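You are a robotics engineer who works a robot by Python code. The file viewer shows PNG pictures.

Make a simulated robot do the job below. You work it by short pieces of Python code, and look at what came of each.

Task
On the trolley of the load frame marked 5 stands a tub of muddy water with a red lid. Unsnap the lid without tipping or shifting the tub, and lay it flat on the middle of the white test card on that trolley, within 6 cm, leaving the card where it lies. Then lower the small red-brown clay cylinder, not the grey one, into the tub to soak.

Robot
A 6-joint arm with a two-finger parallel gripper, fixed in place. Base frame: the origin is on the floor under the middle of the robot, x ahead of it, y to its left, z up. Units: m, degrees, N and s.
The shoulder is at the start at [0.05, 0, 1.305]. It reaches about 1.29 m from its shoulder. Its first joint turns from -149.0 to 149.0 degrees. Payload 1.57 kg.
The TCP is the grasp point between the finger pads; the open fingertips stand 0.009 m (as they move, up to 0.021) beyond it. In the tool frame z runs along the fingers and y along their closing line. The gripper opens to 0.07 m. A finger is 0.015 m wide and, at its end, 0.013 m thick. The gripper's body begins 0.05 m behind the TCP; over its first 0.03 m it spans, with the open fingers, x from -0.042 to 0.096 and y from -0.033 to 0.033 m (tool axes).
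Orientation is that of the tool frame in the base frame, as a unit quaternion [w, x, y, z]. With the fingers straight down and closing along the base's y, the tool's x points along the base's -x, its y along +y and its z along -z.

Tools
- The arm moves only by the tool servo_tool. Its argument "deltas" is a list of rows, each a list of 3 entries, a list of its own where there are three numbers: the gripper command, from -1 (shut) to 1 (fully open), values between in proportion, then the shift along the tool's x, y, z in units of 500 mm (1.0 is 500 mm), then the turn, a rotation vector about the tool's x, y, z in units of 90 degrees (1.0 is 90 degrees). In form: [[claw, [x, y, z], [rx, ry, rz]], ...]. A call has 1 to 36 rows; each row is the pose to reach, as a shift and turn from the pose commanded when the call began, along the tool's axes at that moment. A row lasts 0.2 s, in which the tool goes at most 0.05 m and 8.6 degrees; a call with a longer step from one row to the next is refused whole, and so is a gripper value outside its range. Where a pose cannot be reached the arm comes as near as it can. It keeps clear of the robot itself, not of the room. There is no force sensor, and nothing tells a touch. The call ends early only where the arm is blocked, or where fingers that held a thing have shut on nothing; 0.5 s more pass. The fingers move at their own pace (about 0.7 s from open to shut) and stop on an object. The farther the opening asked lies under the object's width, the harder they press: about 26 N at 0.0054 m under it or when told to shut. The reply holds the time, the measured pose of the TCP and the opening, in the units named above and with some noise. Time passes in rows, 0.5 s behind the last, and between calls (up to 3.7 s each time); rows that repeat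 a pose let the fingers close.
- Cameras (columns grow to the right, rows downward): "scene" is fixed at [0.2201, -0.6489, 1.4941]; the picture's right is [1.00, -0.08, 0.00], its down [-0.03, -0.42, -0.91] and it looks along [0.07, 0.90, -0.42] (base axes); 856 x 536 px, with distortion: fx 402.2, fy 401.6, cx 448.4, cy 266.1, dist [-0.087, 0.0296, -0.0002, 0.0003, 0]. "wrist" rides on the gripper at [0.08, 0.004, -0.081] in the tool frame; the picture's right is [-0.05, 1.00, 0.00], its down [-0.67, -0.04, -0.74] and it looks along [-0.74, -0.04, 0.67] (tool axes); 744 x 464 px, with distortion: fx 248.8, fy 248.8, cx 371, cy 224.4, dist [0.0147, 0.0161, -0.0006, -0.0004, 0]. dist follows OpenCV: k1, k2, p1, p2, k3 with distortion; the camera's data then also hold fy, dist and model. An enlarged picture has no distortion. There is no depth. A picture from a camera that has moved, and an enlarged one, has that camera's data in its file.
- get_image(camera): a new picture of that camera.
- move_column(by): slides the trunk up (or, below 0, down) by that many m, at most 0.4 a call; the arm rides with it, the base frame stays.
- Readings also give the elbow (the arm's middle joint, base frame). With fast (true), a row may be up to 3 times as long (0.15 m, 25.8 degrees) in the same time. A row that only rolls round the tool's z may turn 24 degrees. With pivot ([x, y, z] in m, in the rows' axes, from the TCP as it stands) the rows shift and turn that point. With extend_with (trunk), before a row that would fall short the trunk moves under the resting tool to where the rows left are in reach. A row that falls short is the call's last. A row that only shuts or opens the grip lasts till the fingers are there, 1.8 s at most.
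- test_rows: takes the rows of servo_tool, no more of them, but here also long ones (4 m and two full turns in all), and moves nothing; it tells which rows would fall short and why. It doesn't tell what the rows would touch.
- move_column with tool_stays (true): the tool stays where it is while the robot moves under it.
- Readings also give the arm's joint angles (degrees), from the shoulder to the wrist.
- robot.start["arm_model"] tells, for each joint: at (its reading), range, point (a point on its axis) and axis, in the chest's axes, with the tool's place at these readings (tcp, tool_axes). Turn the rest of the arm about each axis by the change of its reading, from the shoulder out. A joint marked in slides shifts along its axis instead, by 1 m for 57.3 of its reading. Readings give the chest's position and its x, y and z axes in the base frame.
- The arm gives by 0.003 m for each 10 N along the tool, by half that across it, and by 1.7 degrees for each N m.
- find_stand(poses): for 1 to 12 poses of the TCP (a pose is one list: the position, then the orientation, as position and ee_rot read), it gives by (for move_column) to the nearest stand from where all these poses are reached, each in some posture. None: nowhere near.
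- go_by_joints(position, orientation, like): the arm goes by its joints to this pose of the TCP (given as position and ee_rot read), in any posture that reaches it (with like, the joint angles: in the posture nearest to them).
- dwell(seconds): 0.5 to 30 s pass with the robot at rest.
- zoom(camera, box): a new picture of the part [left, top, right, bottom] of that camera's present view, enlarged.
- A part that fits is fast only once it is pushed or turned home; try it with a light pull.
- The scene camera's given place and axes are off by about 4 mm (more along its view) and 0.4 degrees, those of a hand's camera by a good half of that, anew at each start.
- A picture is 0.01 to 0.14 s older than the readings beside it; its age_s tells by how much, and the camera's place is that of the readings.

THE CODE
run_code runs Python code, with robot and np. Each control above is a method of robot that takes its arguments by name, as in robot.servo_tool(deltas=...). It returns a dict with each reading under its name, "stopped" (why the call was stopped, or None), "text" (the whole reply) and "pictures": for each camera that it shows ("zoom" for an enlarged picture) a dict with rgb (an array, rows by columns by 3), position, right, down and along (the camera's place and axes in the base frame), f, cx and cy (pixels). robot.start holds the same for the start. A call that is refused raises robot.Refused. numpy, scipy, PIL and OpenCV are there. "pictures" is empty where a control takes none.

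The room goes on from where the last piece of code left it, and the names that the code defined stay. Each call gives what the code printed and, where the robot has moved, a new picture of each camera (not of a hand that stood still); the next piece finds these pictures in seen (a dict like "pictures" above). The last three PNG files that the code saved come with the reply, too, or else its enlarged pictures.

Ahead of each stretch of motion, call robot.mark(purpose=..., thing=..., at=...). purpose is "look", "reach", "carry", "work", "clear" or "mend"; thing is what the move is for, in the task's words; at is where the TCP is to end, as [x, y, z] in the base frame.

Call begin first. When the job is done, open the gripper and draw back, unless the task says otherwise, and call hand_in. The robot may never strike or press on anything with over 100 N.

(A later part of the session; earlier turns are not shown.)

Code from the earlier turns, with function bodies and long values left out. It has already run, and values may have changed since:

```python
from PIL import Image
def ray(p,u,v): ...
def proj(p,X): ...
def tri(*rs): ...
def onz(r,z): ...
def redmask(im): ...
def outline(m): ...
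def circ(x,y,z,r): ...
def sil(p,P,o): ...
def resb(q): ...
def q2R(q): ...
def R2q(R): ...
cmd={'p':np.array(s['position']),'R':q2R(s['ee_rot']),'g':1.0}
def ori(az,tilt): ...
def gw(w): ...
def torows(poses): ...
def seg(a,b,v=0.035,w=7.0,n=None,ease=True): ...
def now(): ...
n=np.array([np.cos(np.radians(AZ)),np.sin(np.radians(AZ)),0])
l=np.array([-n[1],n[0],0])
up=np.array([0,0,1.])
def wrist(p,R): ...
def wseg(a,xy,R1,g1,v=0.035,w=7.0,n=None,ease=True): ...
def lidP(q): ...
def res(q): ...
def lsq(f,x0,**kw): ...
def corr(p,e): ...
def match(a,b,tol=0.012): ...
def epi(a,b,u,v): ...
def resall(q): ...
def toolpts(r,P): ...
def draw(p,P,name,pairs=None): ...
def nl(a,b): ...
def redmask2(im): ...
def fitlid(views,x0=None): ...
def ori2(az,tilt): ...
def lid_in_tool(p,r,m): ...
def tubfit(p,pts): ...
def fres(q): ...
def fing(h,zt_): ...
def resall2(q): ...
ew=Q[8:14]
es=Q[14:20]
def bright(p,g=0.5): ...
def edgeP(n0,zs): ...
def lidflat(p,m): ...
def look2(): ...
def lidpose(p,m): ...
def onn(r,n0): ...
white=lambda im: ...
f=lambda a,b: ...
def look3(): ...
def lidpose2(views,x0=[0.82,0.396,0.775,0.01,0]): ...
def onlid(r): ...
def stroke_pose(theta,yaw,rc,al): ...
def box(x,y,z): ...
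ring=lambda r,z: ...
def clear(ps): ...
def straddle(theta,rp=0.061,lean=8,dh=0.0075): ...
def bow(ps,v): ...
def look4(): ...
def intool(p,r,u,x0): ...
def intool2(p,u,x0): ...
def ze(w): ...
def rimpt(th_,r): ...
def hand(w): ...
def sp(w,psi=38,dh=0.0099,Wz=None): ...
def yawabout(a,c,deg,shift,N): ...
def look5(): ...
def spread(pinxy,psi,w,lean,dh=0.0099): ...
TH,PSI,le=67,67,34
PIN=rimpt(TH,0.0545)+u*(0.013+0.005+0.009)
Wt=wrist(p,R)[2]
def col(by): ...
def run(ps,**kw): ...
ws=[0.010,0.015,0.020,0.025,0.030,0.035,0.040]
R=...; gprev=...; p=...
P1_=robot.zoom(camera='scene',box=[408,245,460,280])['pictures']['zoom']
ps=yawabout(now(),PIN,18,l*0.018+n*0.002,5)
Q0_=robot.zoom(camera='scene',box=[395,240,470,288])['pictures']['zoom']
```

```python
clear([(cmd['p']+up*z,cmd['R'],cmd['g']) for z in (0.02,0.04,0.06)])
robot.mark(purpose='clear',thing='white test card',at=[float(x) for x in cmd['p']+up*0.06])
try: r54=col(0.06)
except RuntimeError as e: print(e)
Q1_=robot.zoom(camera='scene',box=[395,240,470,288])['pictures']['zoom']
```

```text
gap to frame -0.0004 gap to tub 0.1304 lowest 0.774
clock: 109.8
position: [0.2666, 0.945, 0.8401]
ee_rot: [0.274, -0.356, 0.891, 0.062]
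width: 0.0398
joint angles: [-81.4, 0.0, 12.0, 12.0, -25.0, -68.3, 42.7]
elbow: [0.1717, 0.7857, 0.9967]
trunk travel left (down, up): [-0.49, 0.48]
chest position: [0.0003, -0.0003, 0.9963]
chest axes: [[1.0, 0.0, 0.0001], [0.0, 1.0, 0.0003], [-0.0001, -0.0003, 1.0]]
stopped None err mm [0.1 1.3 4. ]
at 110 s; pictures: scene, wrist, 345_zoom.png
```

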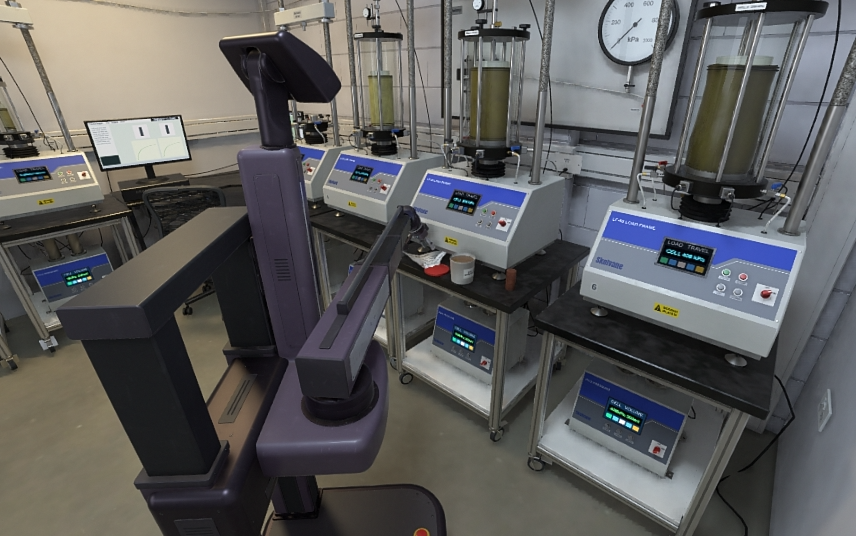

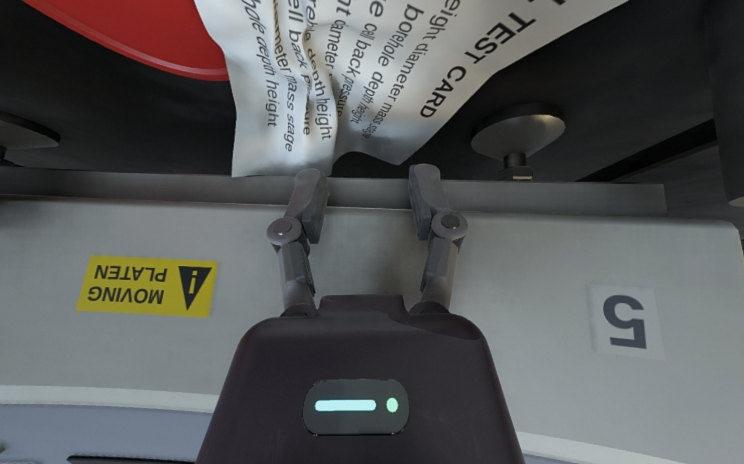

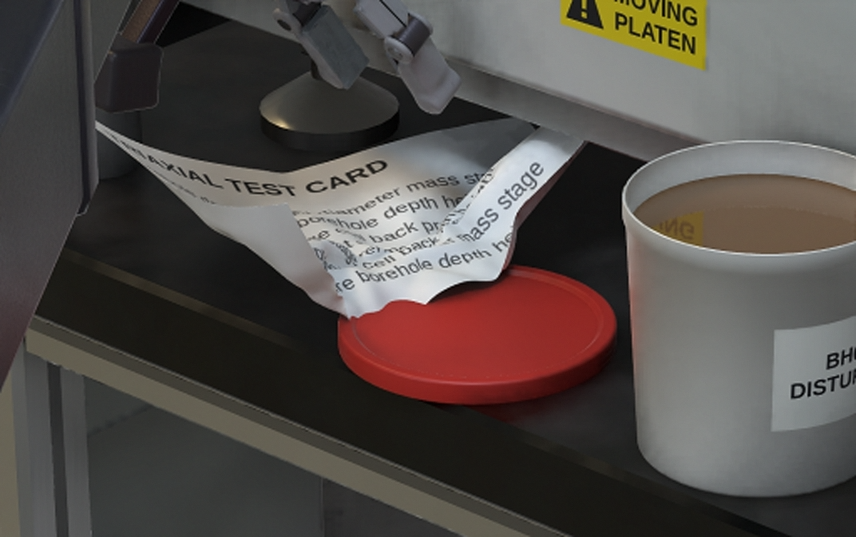

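```python
Q2_=robot.zoom(camera='scene',box=[398,240,462,282])['pictures']['zoom']
Q3_=robot.zoom(camera='scene',box=[414,254,444,273])['pictures']['zoom']
Q4_=robot.zoom(camera='wrist',box=[130,0,600,220])['pictures']['zoom']
print(lidflat(Q2_,lambda o:(o[:,1]>o[:,1].max()-70)|(o[:,0]>560)))
```

```text
(array([0.83468008, 0.35719176]), np.float64(4.128036322641498))
at 110 s; pictures: 347_zoom.png, 348_zoom.png, 349_zoom.png
```

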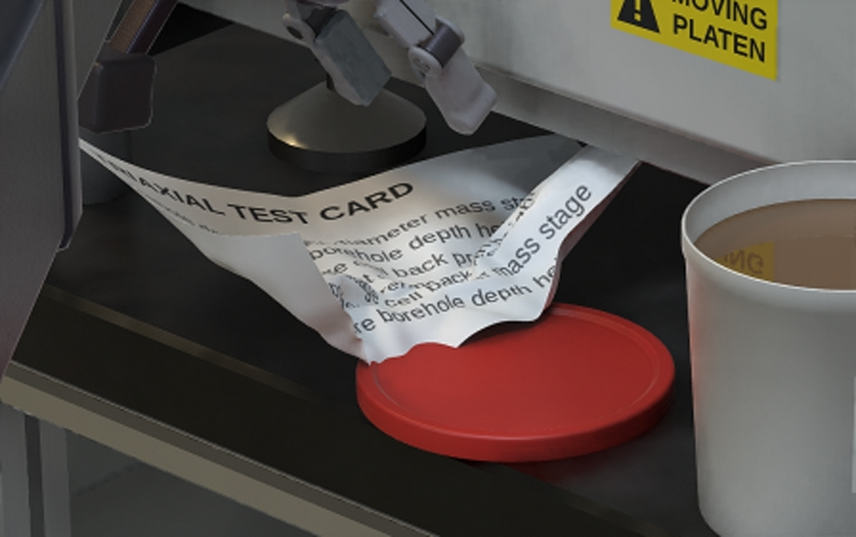

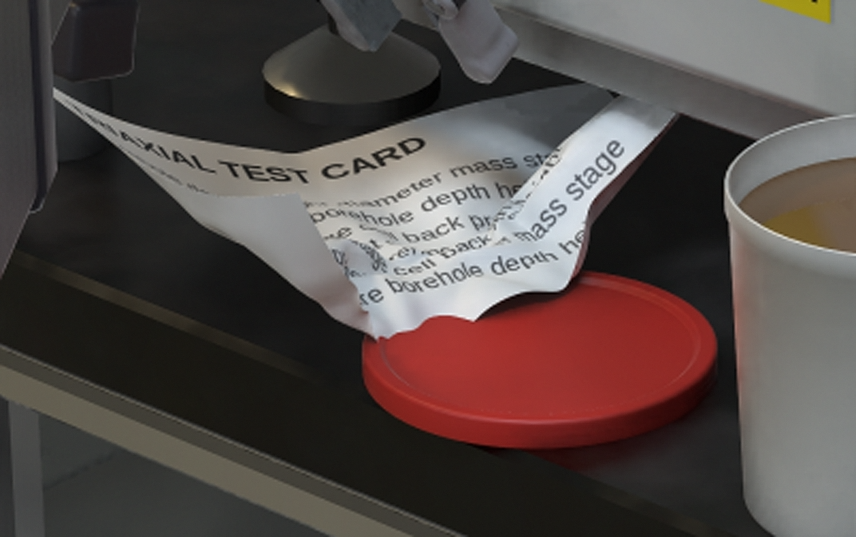

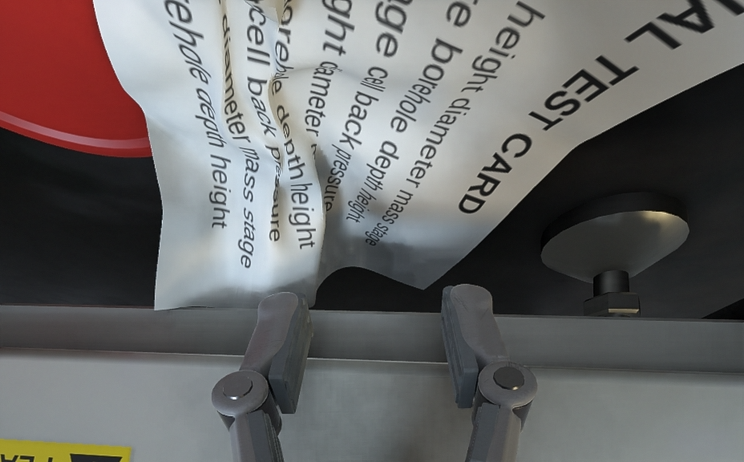

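```python
cmd['p']=cmd['p']+up*0.003   # my book-keeping lay 3 mm under the readings since the stop
Lc2=nl(0.8335,0.354)+up*0.77;Lc=Lc2;nz=up
for uu in [(375,338),(430,317),(472,320),(565,290)]: print(uu,onlid(ray(corr(Q3_,es),*uu)))
TH,PSI,le=112,112,27
u=n*np.cos(np.radians(PSI))+l*np.sin(np.radians(PSI))
PIN=rimpt(TH,0.0645)
p,R=spread(PIN,PSI,0.048,le,0.0095);p=p+up*0.760;Wt=wrist(p,R)[2];clear([(p,R,gw(.048))]);print(Wt)
hd=p+R.apply([0.006,-0.025,ze(.048)]);print('holder',(hd-Lc2)@n,(hd-Lc2)@l)
ps=wseg(now(),p,R,gw(0.048),n=5);ps=[(a,b,gw(0.048)) for a,b,_ in ps];clear(ps)
print(robot.test_rows(deltas=torows(ps))['text'])
```

```text
(375, 338) (array([0.805 , 0.3948, 0.77  ]), 125, np.float64(0.0498))
(430, 317) (array([0.8261, 0.3916, 0.77  ]), 101, np.float64(0.0383))
(472, 320) (array([0.8323, 0.3806, 0.77  ]), 93, np.float64(0.0266))
(565, 290) (array([0.8659, 0.3725, 0.77  ]), 30, np.float64(0.0373))
gap to frame 0.0592 gap to tub 0.0667 lowest 0.759
0.9464199219394751
holder -0.0022466449176444018 0.006234566872124566
gap to frame 0.0104 gap to tub 0.0667 lowest 0.8082
every row is in reach
at 110 s; pictures: scene, wrist
```

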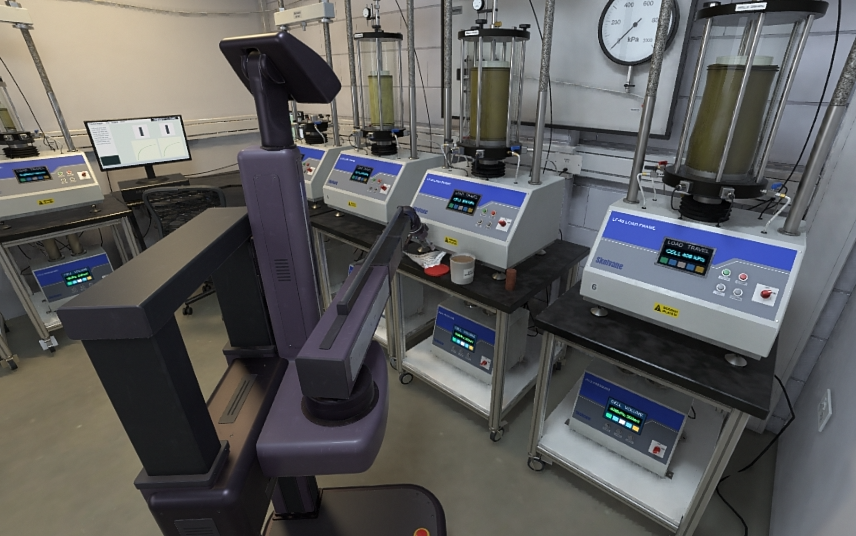

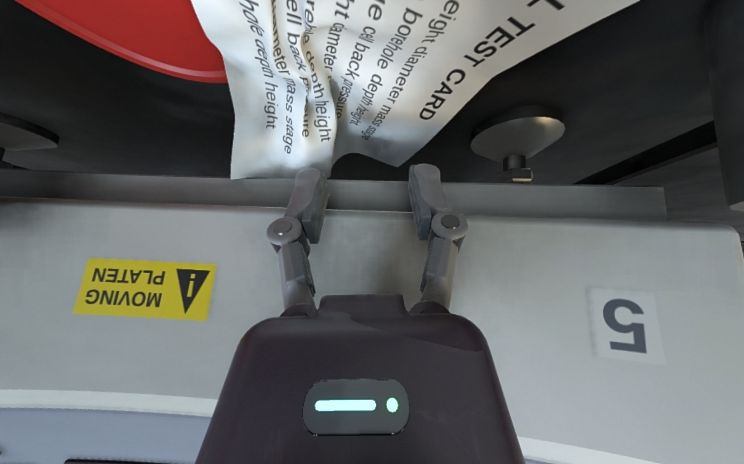

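```python
TH,PSI=106,106
u=n*np.cos(np.radians(PSI))+l*np.sin(np.radians(PSI))
PIN=rimpt(TH,0.0645)
p,R=spread(PIN,PSI,0.048,le,0.0095);p=p+up*0.760;Wt=wrist(p,R)[2]
ps=wseg(now(),p,R,gw(0.048),n=4);ps=[(a,b,gw(0.048)) for a,b,_ in ps];clear(ps)
robot.mark(purpose='mend',thing='white test card',at=[float(x) for x in p])
run(ps)
R0_=robot.get_image(camera='wrist')['pictures']['wrist'];Image.fromarray(R0_['rgb']).save('a.png')
r55=col(Wt+0.004-wrist(cmd['p'],cmd['R'])[2])
R_=look5();Image.fromarray(R_[0]['rgb']).save('b.png');Image.fromarray(R_[1]['rgb']).save('c.png')
```

```text
gap to frame 0.0131 gap to tub 0.068 lowest 0.8082
clock: 111.3
position: [0.2698, 0.8685, 0.8307]
ee_rot: [0.238, -0.523, 0.816, 0.059]
width: 0.0477
joint angles: [-78.7, 0.0, 9.7, 9.7, -16.1, -66.3, 16.7]
elbow: [0.1899, 0.706, 0.9962]
joints allow a turn about the tool's z of: [150.0, -180.0]
trunk travel left (down, up): [-0.49, 0.48]
chest position: [0.0002, 0.0001, 0.996]
chest axes: [[1.0, 0.0, 0.0002], [0.0, 1.0, -0.0001], [-0.0002, 0.0001, 1.0]]
stopped None err mm [-0.8  1.5 -1.2] deg [-0.08 -0.06  0.38]
clock: 112.4
position: [0.2701, 0.8672, 0.7854]
ee_rot: [0.238, -0.523, 0.817, 0.058]
width: 0.0477
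joint angles: [-78.8, 0.0, 9.7, 9.7, -16.1, -66.4, 16.9]
elbow: [0.1889, 0.705, 0.9482]
trunk travel left (down, up): [-0.445, 0.525]
chest position: [-0.0003, -0.0003, 0.949]
chest axes: [[1.0, 0.0, 0.0002], [0.0, 1.0, 0.0], [-0.0002, 0.0, 1.0]]
stopped None err mm [-0.5  0.2 -1.3]
at 112 s; pictures: scene, wrist, a.png, b.png, c.png
```

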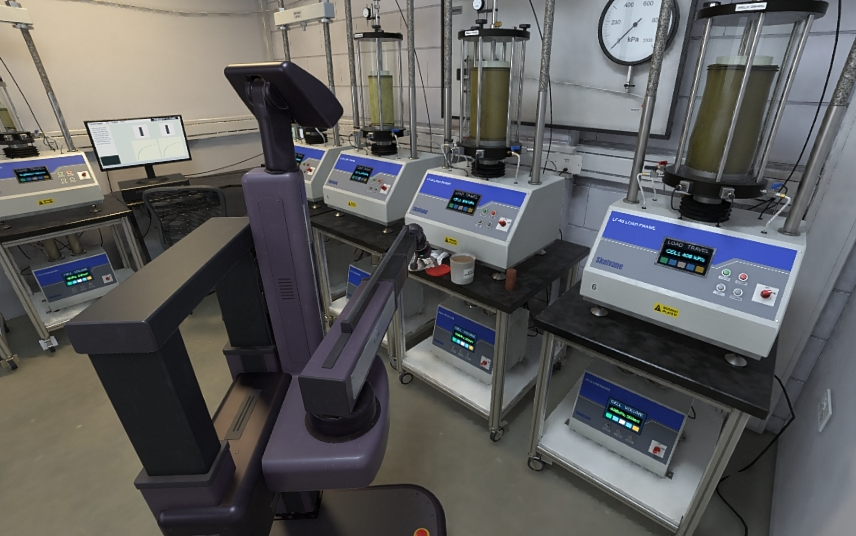

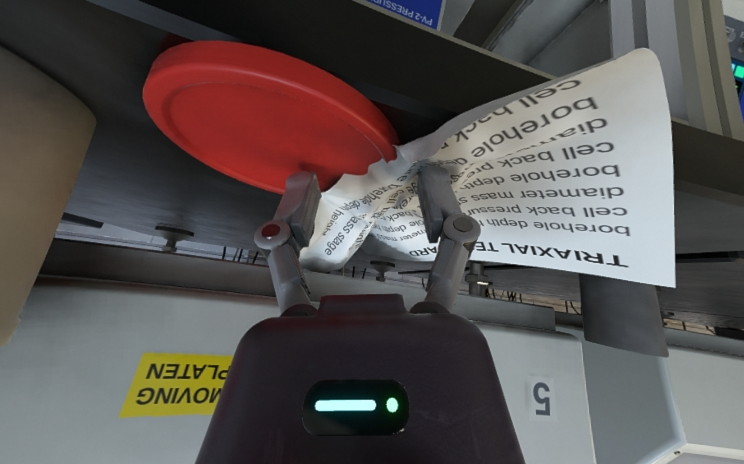

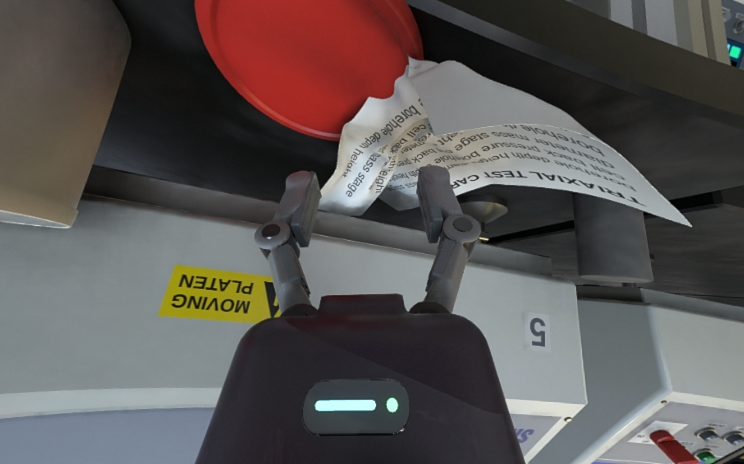

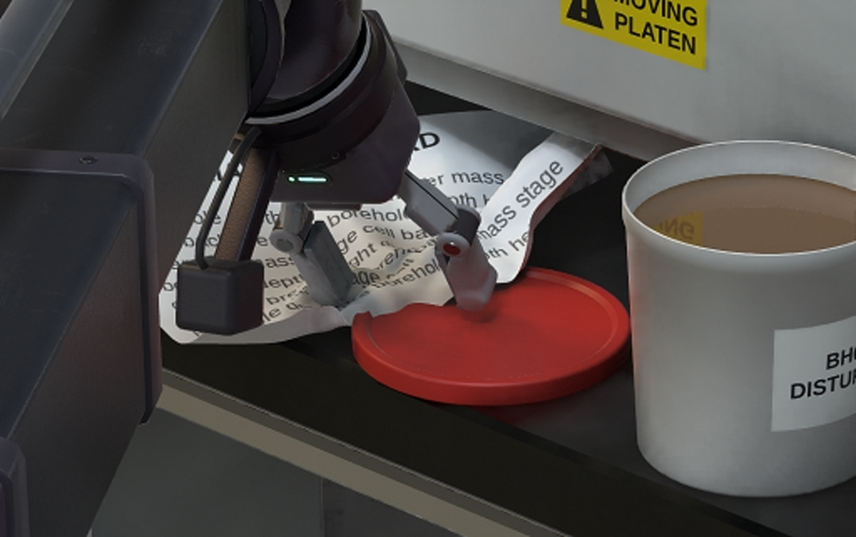

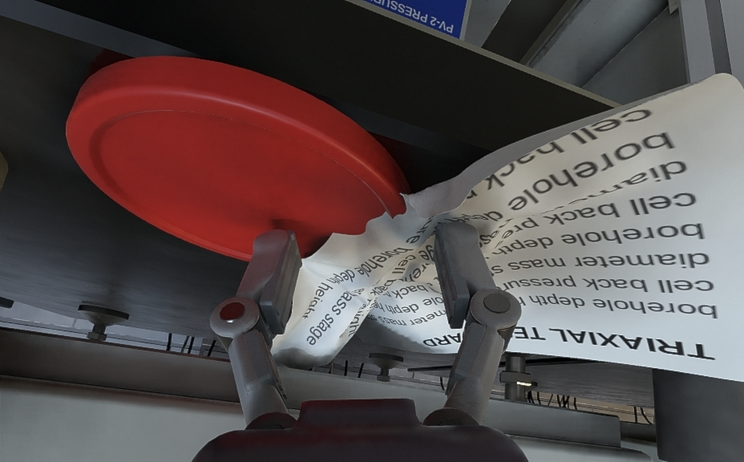

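```python
robot.mark(purpose='mend',thing='red lid',at=[float(x) for x in cmd['p']-up*0.005-u*0.008])
col(-0.005)
ws=[0.052,0.056,0.060,0.064]
ps=[];gprev=cmd['g']
for i,w_ in enumerate(ws):
    p,R,a=sp(w_,PSI,0.0095,Wt+0.0004*(i+1));ps.append((p,R,gprev));gprev=gw(w_);print(w_,round(a,2))
ps.append((p,R,gprev));clear(ps)
r56=run(ps)
S_=look5();S2_=robot.zoom(camera='wrist',box=[260,110,480,240])['pictures']['zoom']
```

```text
clock: 113.1
position: [0.2694, 0.8676, 0.7829]
ee_rot: [0.241, -0.522, 0.816, 0.061]
width: 0.0494
joint angles: [-78.8, 0.0, 9.7, 9.7, -16.1, -66.1, 16.9]
elbow: [0.1873, 0.706, 0.944]
trunk travel left (down, up): [-0.44, 0.53]
chest position: [-0.0008, -0.0012, 0.9456]
chest axes: [[1.0, 0.0, 0.0006], [0.0, 1.0, 0.0011], [-0.0006, -0.0011, 1.0]]
stopped None err mm [-1.2  0.6  1.2]
0.052 26.24
0.056 25.31
0.06 24.17
0.064 22.78
gap to frame 0.0461 gap to tub 0.0518 lowest 0.7552
clock: 114.2
position: [0.2783, 0.8674, 0.7755]
ee_rot: [0.2, -0.524, 0.826, 0.052]
width: 0.0663
joint angles: [-77.6, 0.0, 10.1, 10.1, -12.7, -69.7, 15.2]
elbow: [0.2058, 0.7147, 0.946]
joints allow a turn about the tool's z of: [150.0, -180.0]
trunk travel left (down, up): [-0.44, 0.53]
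chest position: [-0.001, -0.0003, 0.9457]
chest axes: [[1.0, 0.0, 0.0003], [0.0, 1.0, 0.0003], [-0.0003, -0.0003, 1.0]]
stopped None err mm [-1.9  1.7  0.4] deg [ 0.1  -0.04  0.13]
at 114 s; pictures: scene, wrist, 360_zoom.png, 361_zoom.png, 362_zoom.png
```

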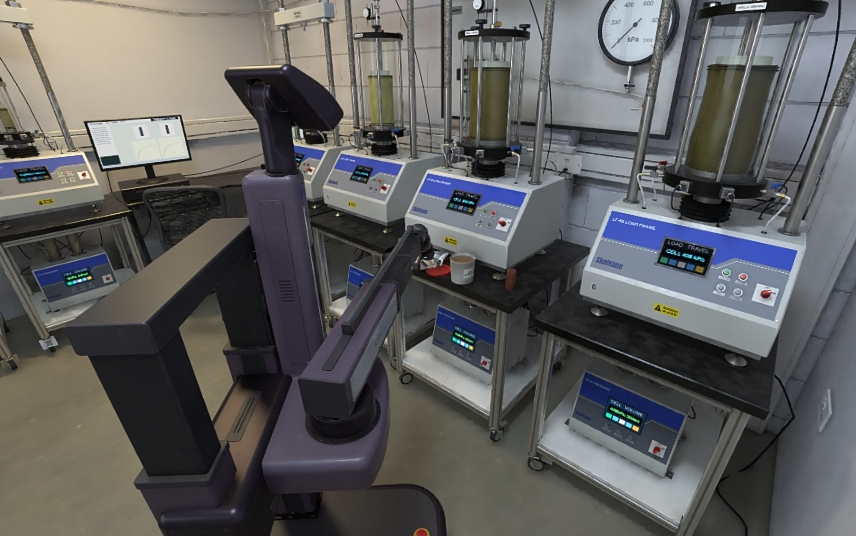

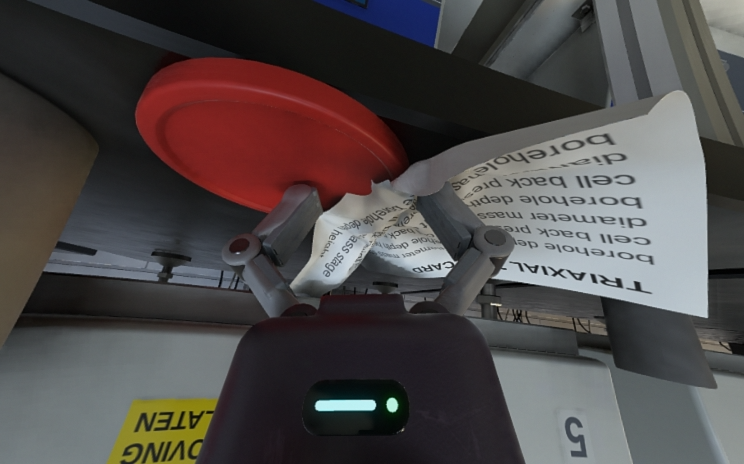

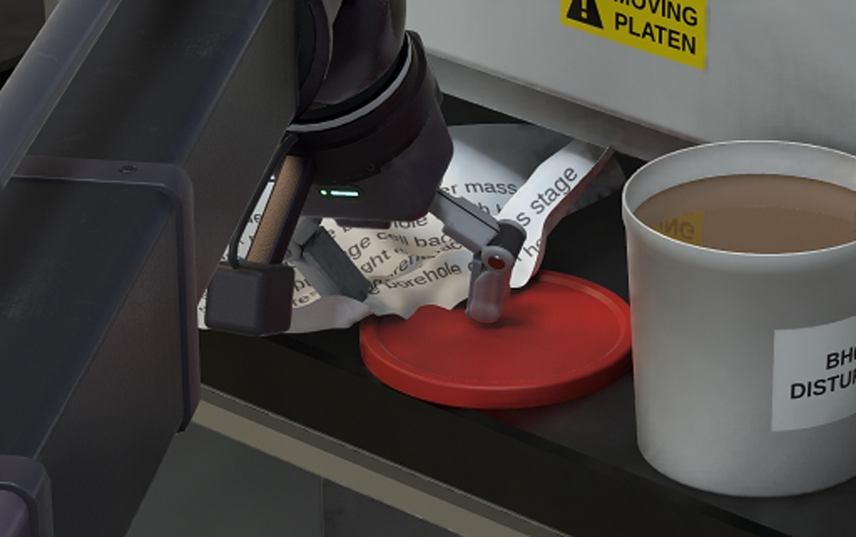

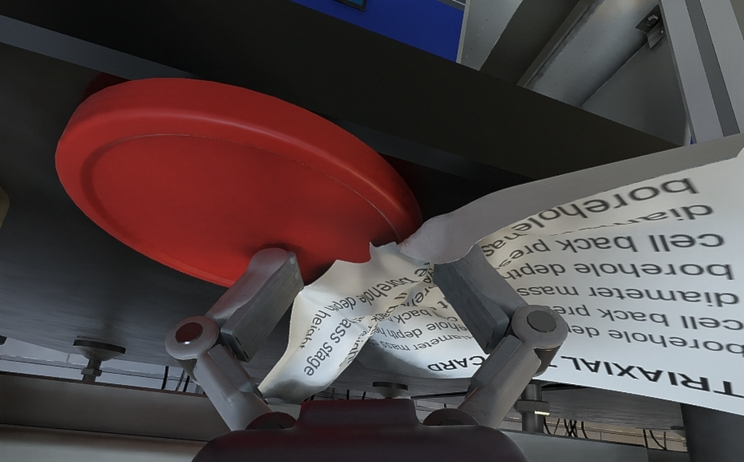

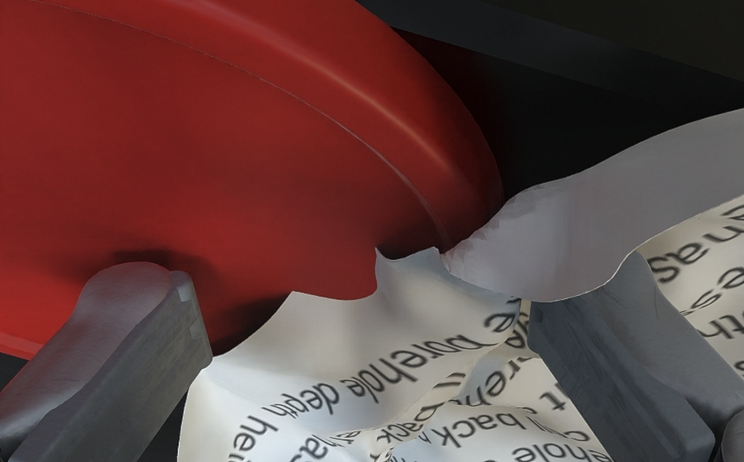

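```python
PIN0=PIN.copy();ps=[];gprev=cmd['g']
for i,w_ in enumerate([0.058,0.052]):
    PIN=PIN0-u*(0.064-w_)/2
    p,R,a=sp(w_,PSI,0.0090,Wt+0.0010);ps.append((p,R,gprev));gprev=gw(w_)
ps.append((p,R,gprev))
hd=p+R.apply([0.006,-0.027,ze(.052)]);print('holder',hd@n,hd@l)
ps+=yawabout(ps[-1],hd,-45,0*n,8);clear(ps)
robot.mark(purpose='mend',thing='white test card',at=[float(x) for x in ps[-1][0]])
t=robot.test_rows(deltas=torows(ps))['text'];print(t)
if 'every row' in t:
    r57=run(ps)
T_=look5();T2_=robot.zoom(camera='wrist',box=[260,90,480,230])['pictures']['zoom']
```

```text
holder 0.8346093062344379 0.3507516199155008
gap to frame 0.0205 gap to tub 0.0518 lowest 0.757
every row is in reach
clock: 116.6
position: [0.2833, 0.8722, 0.7795]
ee_rot: [0.232, -0.39, 0.891, 0.019]
width: 0.0684
joint angles: [-79.2, 0.0, 10.5, 10.5, -21.5, -73.4, 35.1]
elbow: [0.1919, 0.7292, 0.9433]
joints allow a turn about the tool's z of: [130.0, -200.0]
trunk travel left (down, up): [-0.44, 0.53]
chest position: [-0.0009, -0.0001, 0.9457]
chest axes: [[1.0, 0.0, 0.0002], [0.0, 1.0, 0.0], [-0.0002, 0.0, 1.0]]
stopped in row 8: the arm was blocked; the commanded pose is now the measured one
stopped stopped in row 8: the arm was blocked; the commanded pose is now the measured one err mm [-11.2  -7.2   0. ] deg [-11.1   -3.72 -24.15]
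Traceback (most recent call last):
  File "code89", line 12, in <module>
    r57=run(ps)
  File "code80", line 12, in run
    cmd['p']=np.array(r['position']);cmd['R']=q2R(r['ee_rot']);raise RuntimeError('arm stopped')
                                                               ^^^^^^^^^^^^^^^^^^^^^^^^^^^^^^^^^
RuntimeError: arm stopped
at 117 s; pictures: scene, wrist
```

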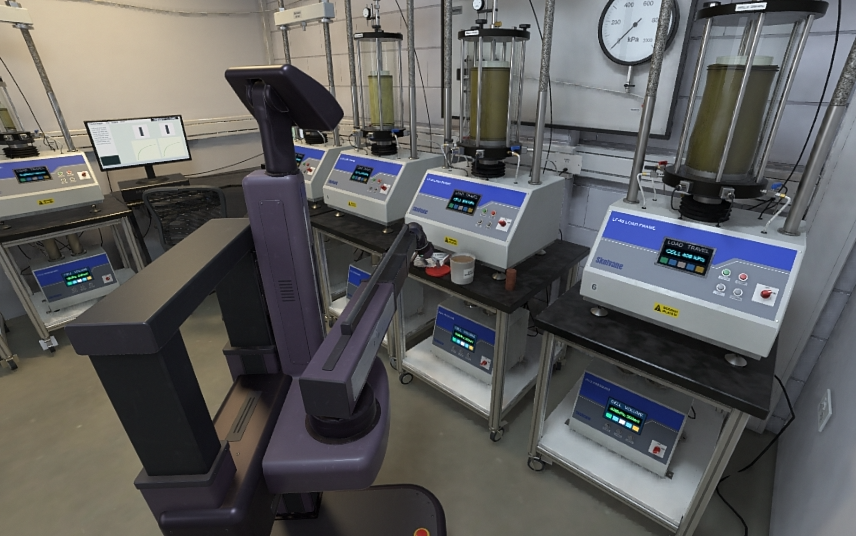

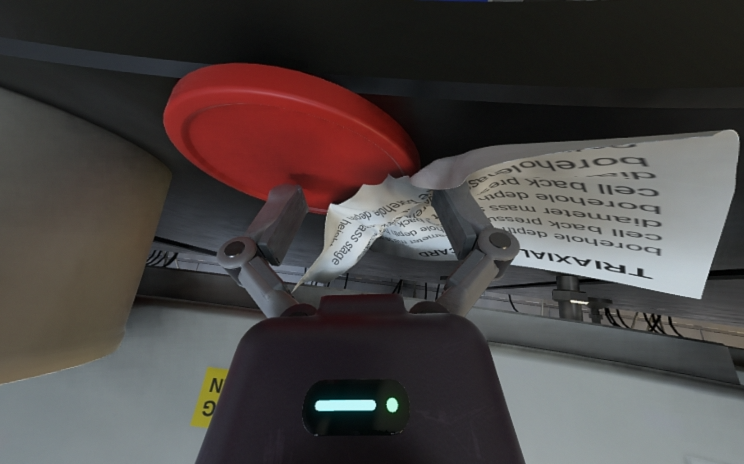

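```python
look5()
print(cmd)
```

```text
{'p': array([0.2833, 0.8722, 0.7795]), 'R': Rotation.from_matrix(array([[-0.58822036, -0.70367919,  0.39853784],
                            [-0.68605012,  0.69512861,  0.21478235],
                            [-0.42817292, -0.14707759, -0.89164799]])), 'g': 0.48571428571428554}
at 117 s; pictures: 367_zoom.png, 368_zoom.png
```

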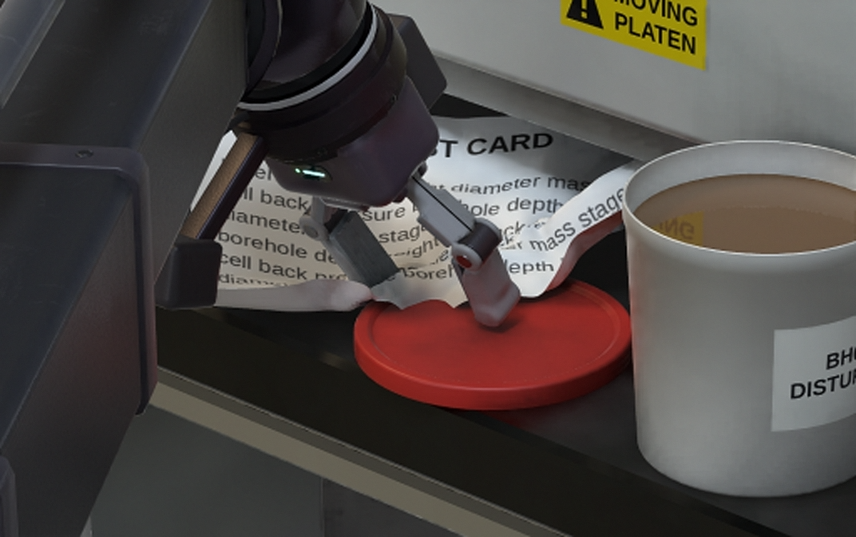

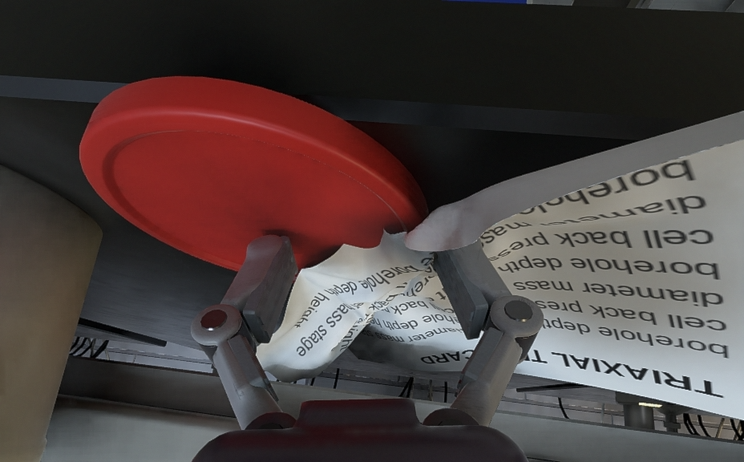

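```python
from PIL import Image
s=robot.get_image(camera='scene')['pictures']['scene']; w=robot.get_image(camera='wrist')['pictures']['wrist']
Image.fromarray(s['rgb']).save('s.png'); Image.fromarray(w['rgb']).save('w.png')
z=robot.zoom(camera='wrist',box=[300,200,460,300])['pictures']['zoom']
Image.fromarray(z['rgb']).save('z.png')
```

```text
at 117 s; pictures: s.png, w.png, z.png
```

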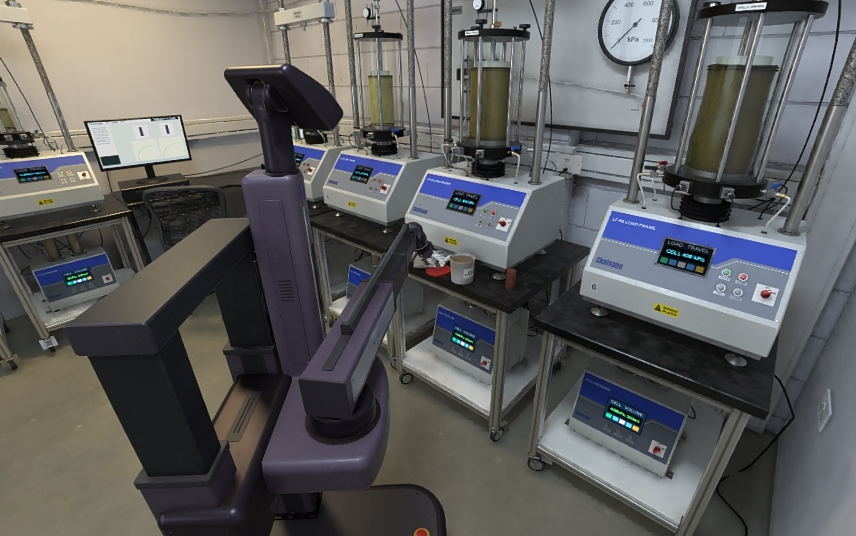

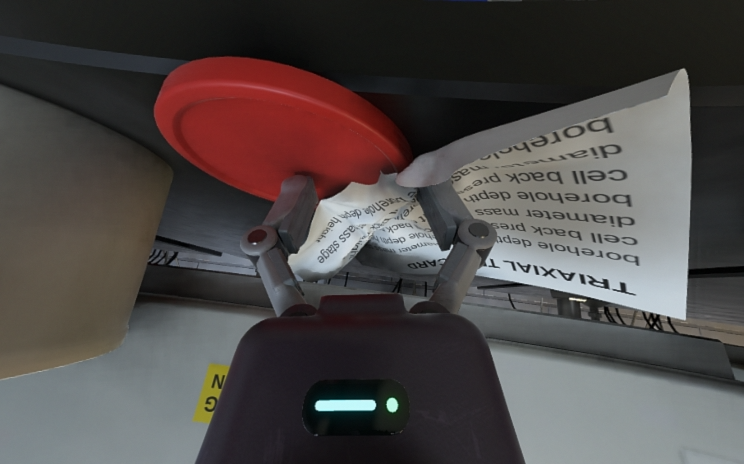

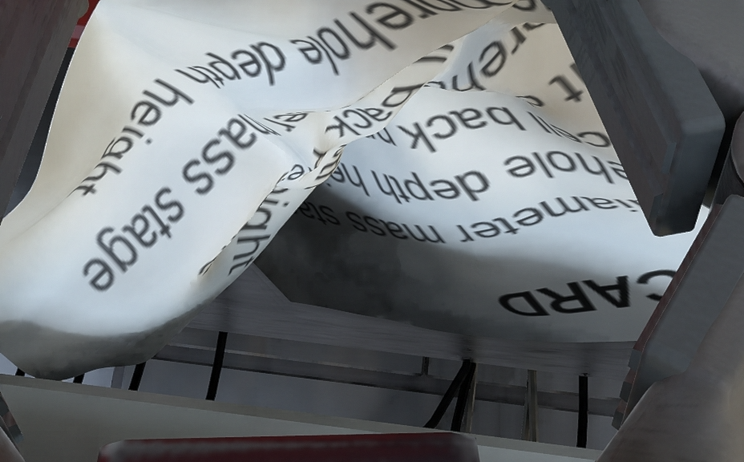

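```python
z1=robot.zoom(camera='wrist',box=[300,150,440,230])['pictures']['zoom']
z2=robot.zoom(camera='scene',box=[422,256,452,276])['pictures']['zoom']
print(now()[0]@n,now()[0]@l)
R=cmd['R'];p=cmd['p']
for sg in (1,-1):
    t=p+R.apply([0,sg*(0.0684/2+0.005),ze(0.0684)]);print(sg,t@n,t@l,t[2])
wc=corr(w,ew)
for px in [(688,68),(687,318),(470,278),(400,281),(355,262),(635,292),(425,268)]:
    t=onz(wc,px,0.761) if True else None
    print(px,round(t@n,4),round(t@l,4))
```

```text
0.8344479989833068 0.38037910956407067
1 0.8399753334970086 0.4177089001661565 0.7652417106157909
-1 0.8370663955955591 0.34021608227277983 0.7767725932892672
Traceback (most recent call last):
  File "code92", line 9, in <module>
    t=onz(wc,px,0.761) if True else None
      ~~~^^^^^^^^^^^^^
TypeError: onz() takes 2 positional arguments but 3 were given
at 117 s; pictures: 372_zoom.png, 373_zoom.png
```

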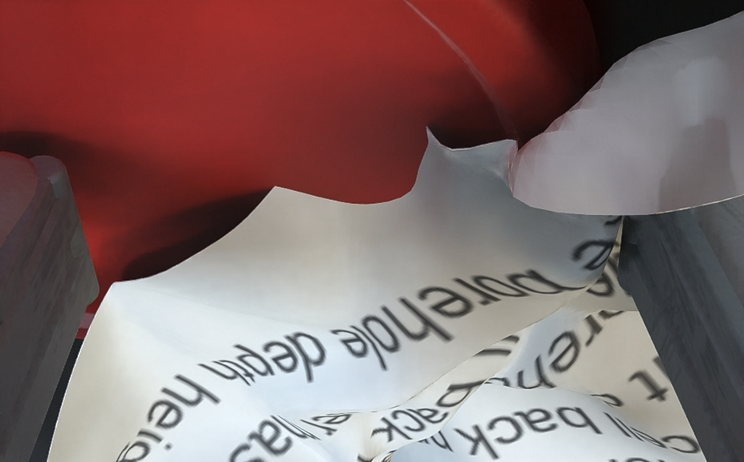

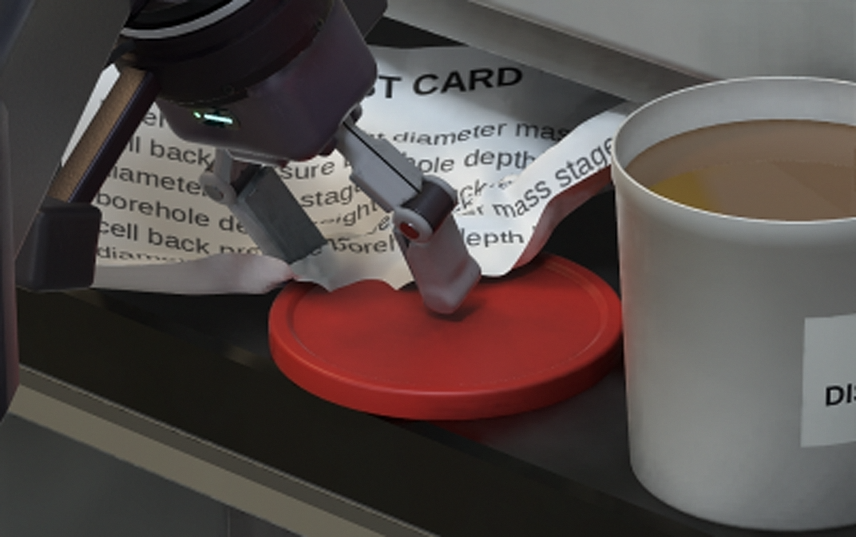

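```python
def NL(t): return np.round([t@n,t@l,t[2]],4)
for px in [(688,68),(687,318),(470,278),(400,281),(355,262),(635,292),(425,268)]:
    print(px,NL(onz(ray(wc,*px),0.761)))
zs=corr(z2,es)
x,sd=lidflat(z2,lambda o:(o[:,1]>305)&((o[:,0]<400)|(o[:,1]>335))&(o[:,0]<615));print(x,sd)
Lc2=nl(x[0]-0.001,x[1]-0.003)+up*0.7695
for a,b in [((428,128),(331,292)),((275,187),(398,290)),((112,283),(500,274)),((515,143),(292,277))]:
    X,e=tri(ray(corr(z1,ew),*a),ray(zs,*b));v=X-Lc2
    print(NL(X),np.round(e,4),round(np.degrees(np.arctan2(v@l,v@n))),np.hypot(v@l,v@n).round(4),NL(onz(ray(corr(z1,ew),*a),0.7685)))
for px in [(520,47),(375,47),(620,105),(118,68),(68,160)]:
    print(px,NL(onz(ray(zs,*px),0.761)))
```

```text
(688, 68) [0.7864 0.4589 0.761 ]
(687, 318) [1.594  1.2203 0.761 ]
(470, 278) [1.2668 0.5494 0.761 ]
(400, 281) [1.5942 0.416  0.761 ]
(355, 262) [1.2172 0.3174 0.761 ]
(635, 292) [1.1839 0.7718 0.761 ]
(425, 268) [1.1903 0.4496 0.761 ]
[0.83444184 0.34936302] 4.728781412135231
[0.8276 0.387  0.7682] [0.0008 0.0008] 98 0.041 [0.8287 0.387  0.7685]
[0.8408 0.3722 0.7682] [0.0007 0.0007] 74 0.0269 [0.8418 0.3722 0.7685]
[0.8627 0.3511 0.7712] [0.0002 0.0002] 9 0.0296 [0.8702 0.3485 0.7685]
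[0.8186 0.3944 0.774 ] [0.0006 0.0006] 107 0.0503 [0.8302 0.3941 0.7685]
(520, 47) [1.0195 0.4693 0.761 ]
(375, 47) [0.9895 0.5063 0.761 ]
(620, 105) [1.0025 0.4144 0.761 ]
(118, 68) [0.9235 0.5601 0.761 ]
(68, 160) [0.8593 0.5227 0.761 ]
at 117 s; pictures: none, as the robot has not moved
```

```python
cmd['g']=gw(0.0684)
robot.mark(purpose='mend',thing='white test card',at=(cmd['p']+up*0.05).tolist())
r=col(0.05)
a,b=look5()
```

```text
clock: 118.4
position: [0.2834, 0.8725, 0.8282]
ee_rot: [0.231, -0.39, 0.891, 0.019]
width: 0.0541
joint angles: [-79.2, 0.0, 10.5, 10.5, -21.4, -73.4, 35.1]
elbow: [0.1921, 0.7358, 0.9972]
trunk travel left (down, up): [-0.49, 0.48]
chest position: [-0.0006, -0.0007, 0.9942]
chest axes: [[1.0, 0.0, 0.0002], [0.0, 1.0, -0.0001], [-0.0002, 0.0001, 1.0]]
stopped None err mm [ 0.1  0.3 -1.3]
at 118 s; pictures: scene, wrist, 375_zoom.png, 376_zoom.png
```

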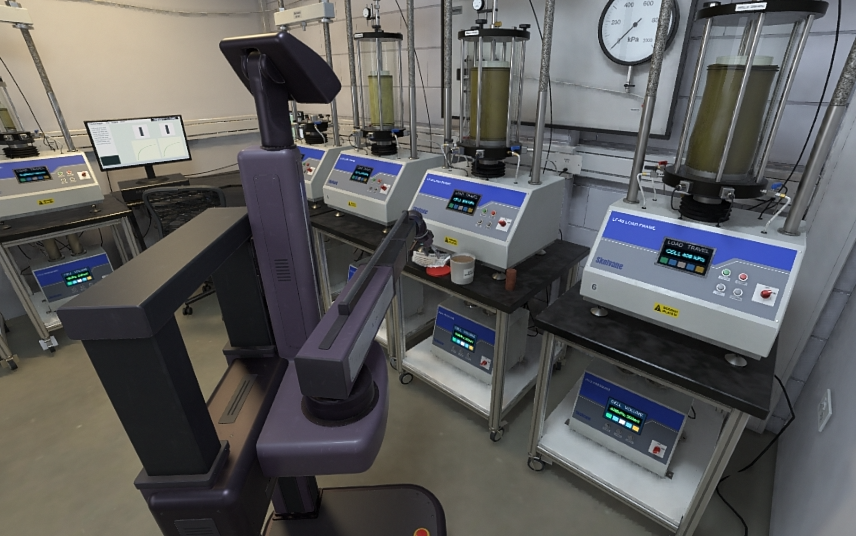

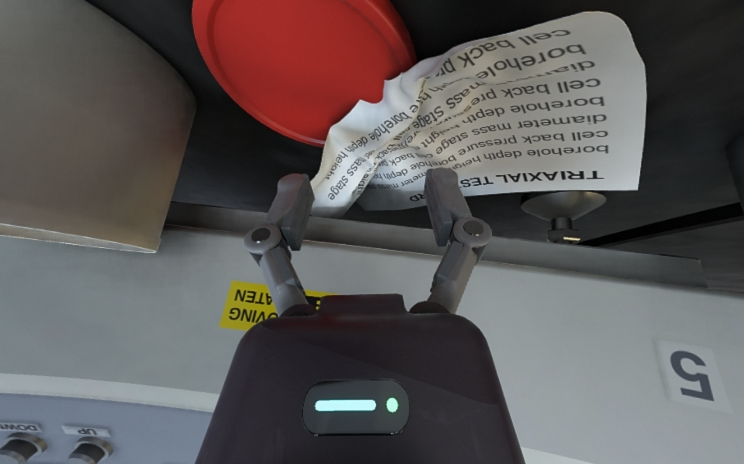

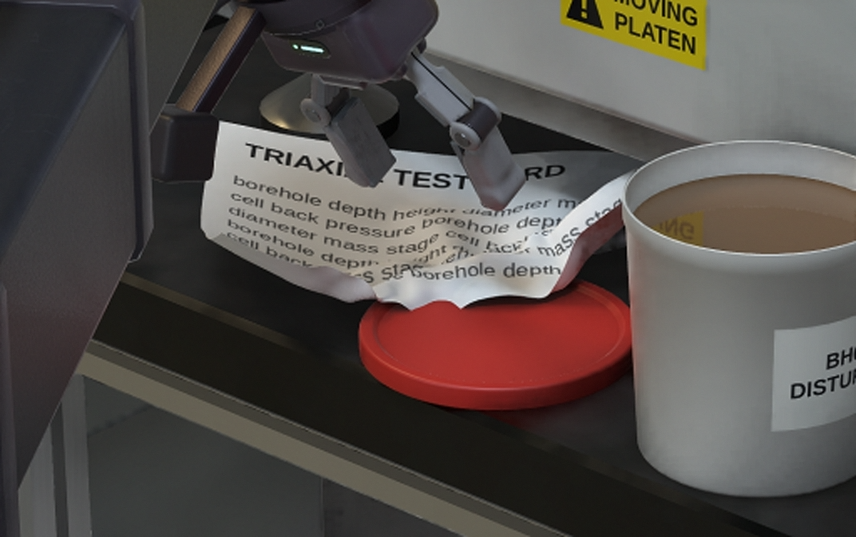

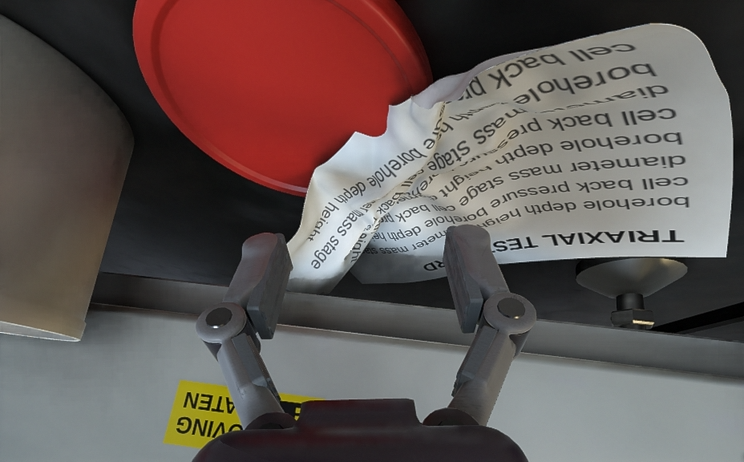

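```python
cmd['g']=gw(0.052)
A=corr(a,es);B=corr(b,ew)
for nm,pa,pb in [('far-left',(219,122),(727,257)),('T',(248,146),(682,240)),('s1',(411,310),(390,105)),('s2',(461,307),(356,131)),('s3',(545,297),(315,170)),('s0',(385,303),(410,98)),('D',(563,168),(425,267)),('cell',(230,238),(634,48)),('boreh',(234,181),(688,202))]:
    X,e=tri(ray(A,*pa),ray(B,*pb));print(nm,NL(X),np.round(e,4))
z1=robot.zoom(camera='wrist',box=[290,50,450,230])['pictures']['zoom']
z2=robot.zoom(camera='scene',box=[408,246,456,276])['pictures']['zoom']
z3=robot.zoom(camera='wrist',box=[335,55,425,125])['pictures']['zoom']
```

```text
far-left [0.8656 0.5153 0.7978] [0.0006 0.0006]
T [0.8769 0.5097 0.7851] [0.0004 0.0004]
s1 [0.8284 0.3835 0.768 ] [0.0002 0.0002]
s2 [0.841  0.3698 0.7683] [0.0002 0.0002]
s3 [0.8642 0.3479 0.7701] [0.0006 0.0006]
s0 [0.822  0.3907 0.7713] [0.0004 0.0004]
D [0.9463 0.4046 0.7794] [0.001 0.001]
cell [0.7846 0.4342 0.7988] [0.0003 0.0003]
boreh [0.8581 0.4997 0.7791] [0.0007 0.0007]
at 118 s; pictures: 378_zoom.png, 379_zoom.png, 380_zoom.png
```

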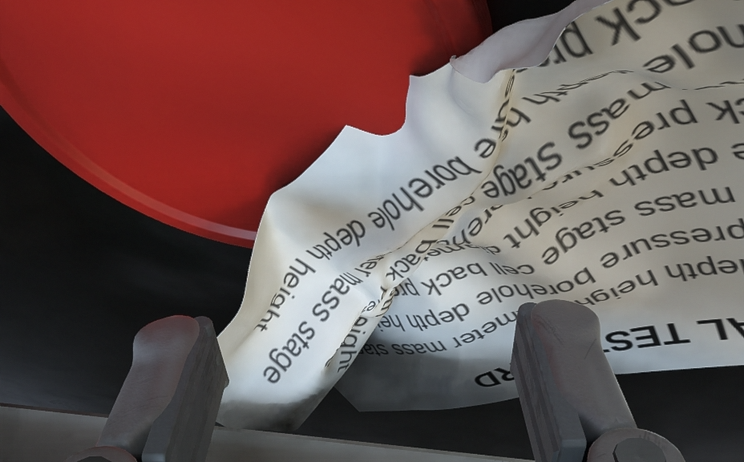

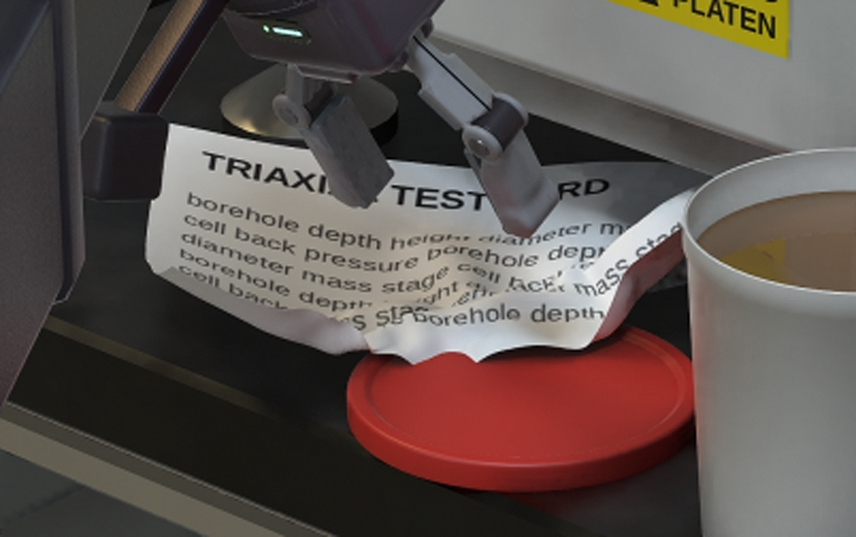

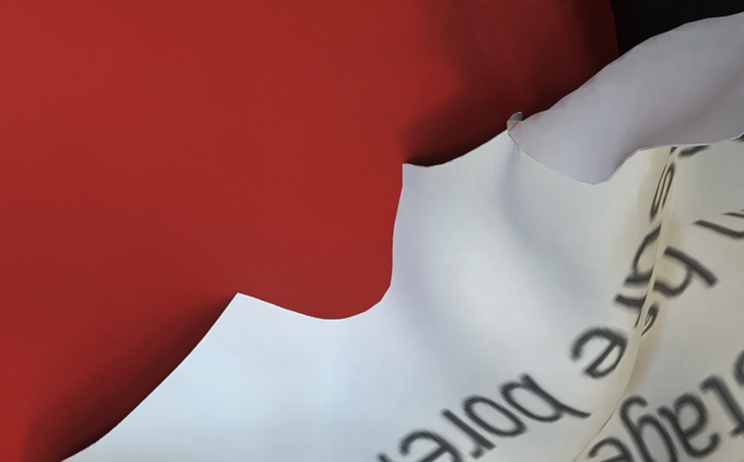

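```python
import os,glob
print(os.getcwd());fs=sorted(glob.glob('**/*.png',recursive=True),key=os.path.getmtime);print(len(fs),fs[-70:])
```

```text
/workdir/runs/start0
311 ['pics/077_zoom.png', 'pics/242_zoom.png', 'pics/367_zoom.png', 'pics/229_wrist.png', 'pics/130_wrist.png', 'pics/189_zoom.png', 'pics/339_zoom.png', 'pics/006_zoom.png', 'pics/127_scene.png', 'pics/376_zoom.png', 'pics/330_zoom.png', 'pics/161_zoom.png', 'pics/263_scene.png', 'pics/360_zoom.png', 'pics/238_zoom.png', 'pics/134_scene.png', 'pics/016_wrist.png', 'pics/159_zoom.png', 'pics/119_zoom.png', 'pics/162_wrist.png', 'pics/310_zoom.png', 'pics/207_scene.png', 'pics/157_zoom.png', 'pics/010_zoom.png', 'pics/076_zoom.png', 'pics/207_wrist.png', 'pics/214_wrist.png', 'pics/114_zoom.png', 'pics/066_zoom.png', 'pics/301_zoom.png', 'pics/132_zoom.png', 'pics/082_zoom.png', 'pics/303_wrist.png', 'pics/185_zoom.png', 'pics/003_zoom.png', 'pics/203_scene.png', 'pics/345_zoom.png', 'pics/372_zoom.png', 'pics/072_zoom.png', 'pics/343_scene.png', 'pics/368_zoom.png', 'pics/205_zoom.png', 'pics/002_zoom.png', 'pics/117_wrist.png', 'pics/210_zoom.png', 'pics/279_zoom.png', 'pics/198_zoom.png', 'pics/054_zoom.png', 'pics/162_scene.png', 'pics/298_zoom.png', 'pics/202_zoom.png', 'pics/079_wrist.png', 'pics/209_zoom.png', 'pics/213_zoom.png', 'pics/355_zoom.png', 'pics/146_zoom.png', 'pics/124_zoom.png', 'pics/178_zoom.png', 'pics/061_scene.png', 'pics/231_zoom.png', 'pics/305_zoom.png', 'pics/377_scene.png', 'pics/293_wrist.png', 'pics/244_wrist.png', 'a.png', 'b.png', 'c.png', 's.png', 'w.png', 'z.png']
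at 118 s; pictures: none, as the robot has not moved
```

```python
fs=sorted(glob.glob('pics/*zoom.png'));fs=[f for f in fs if 315<=int(f[5:8])<=368];print(fs)
from PIL import ImageDraw
def sheet(fs,name,c=3,W=600,H=375):
    im=Image.new('RGB',(c*W,((len(fs)+c-1)//c)*H))
    for i,f in enumerate(fs):
        t=Image.open(f).convert('RGB').resize((W,H));ImageDraw.Draw(t).text((5,5),f,fill=(255,255,0));im.paste(t,((i%c)*W,(i//c)*H))
    im.save(name)
k=(len(fs)+2)//3
for j,nm in enumerate(['a.png','b.png','c.png']): sheet(fs[j*k:(j+1)*k],nm)
```

```text
['pics/323_zoom.png', 'pics/328_zoom.png', 'pics/329_zoom.png', 'pics/330_zoom.png', 'pics/333_zoom.png', 'pics/334_zoom.png', 'pics/335_zoom.png', 'pics/337_zoom.png', 'pics/338_zoom.png', 'pics/339_zoom.png', 'pics/340_zoom.png', 'pics/342_zoom.png', 'pics/345_zoom.png', 'pics/347_zoom.png', 'pics/348_zoom.png', 'pics/349_zoom.png', 'pics/355_zoom.png', 'pics/356_zoom.png', 'pics/360_zoom.png', 'pics/361_zoom.png', 'pics/362_zoom.png', 'pics/367_zoom.png', 'pics/368_zoom.png']
at 118 s; pictures: a.png, b.png, c.png
```

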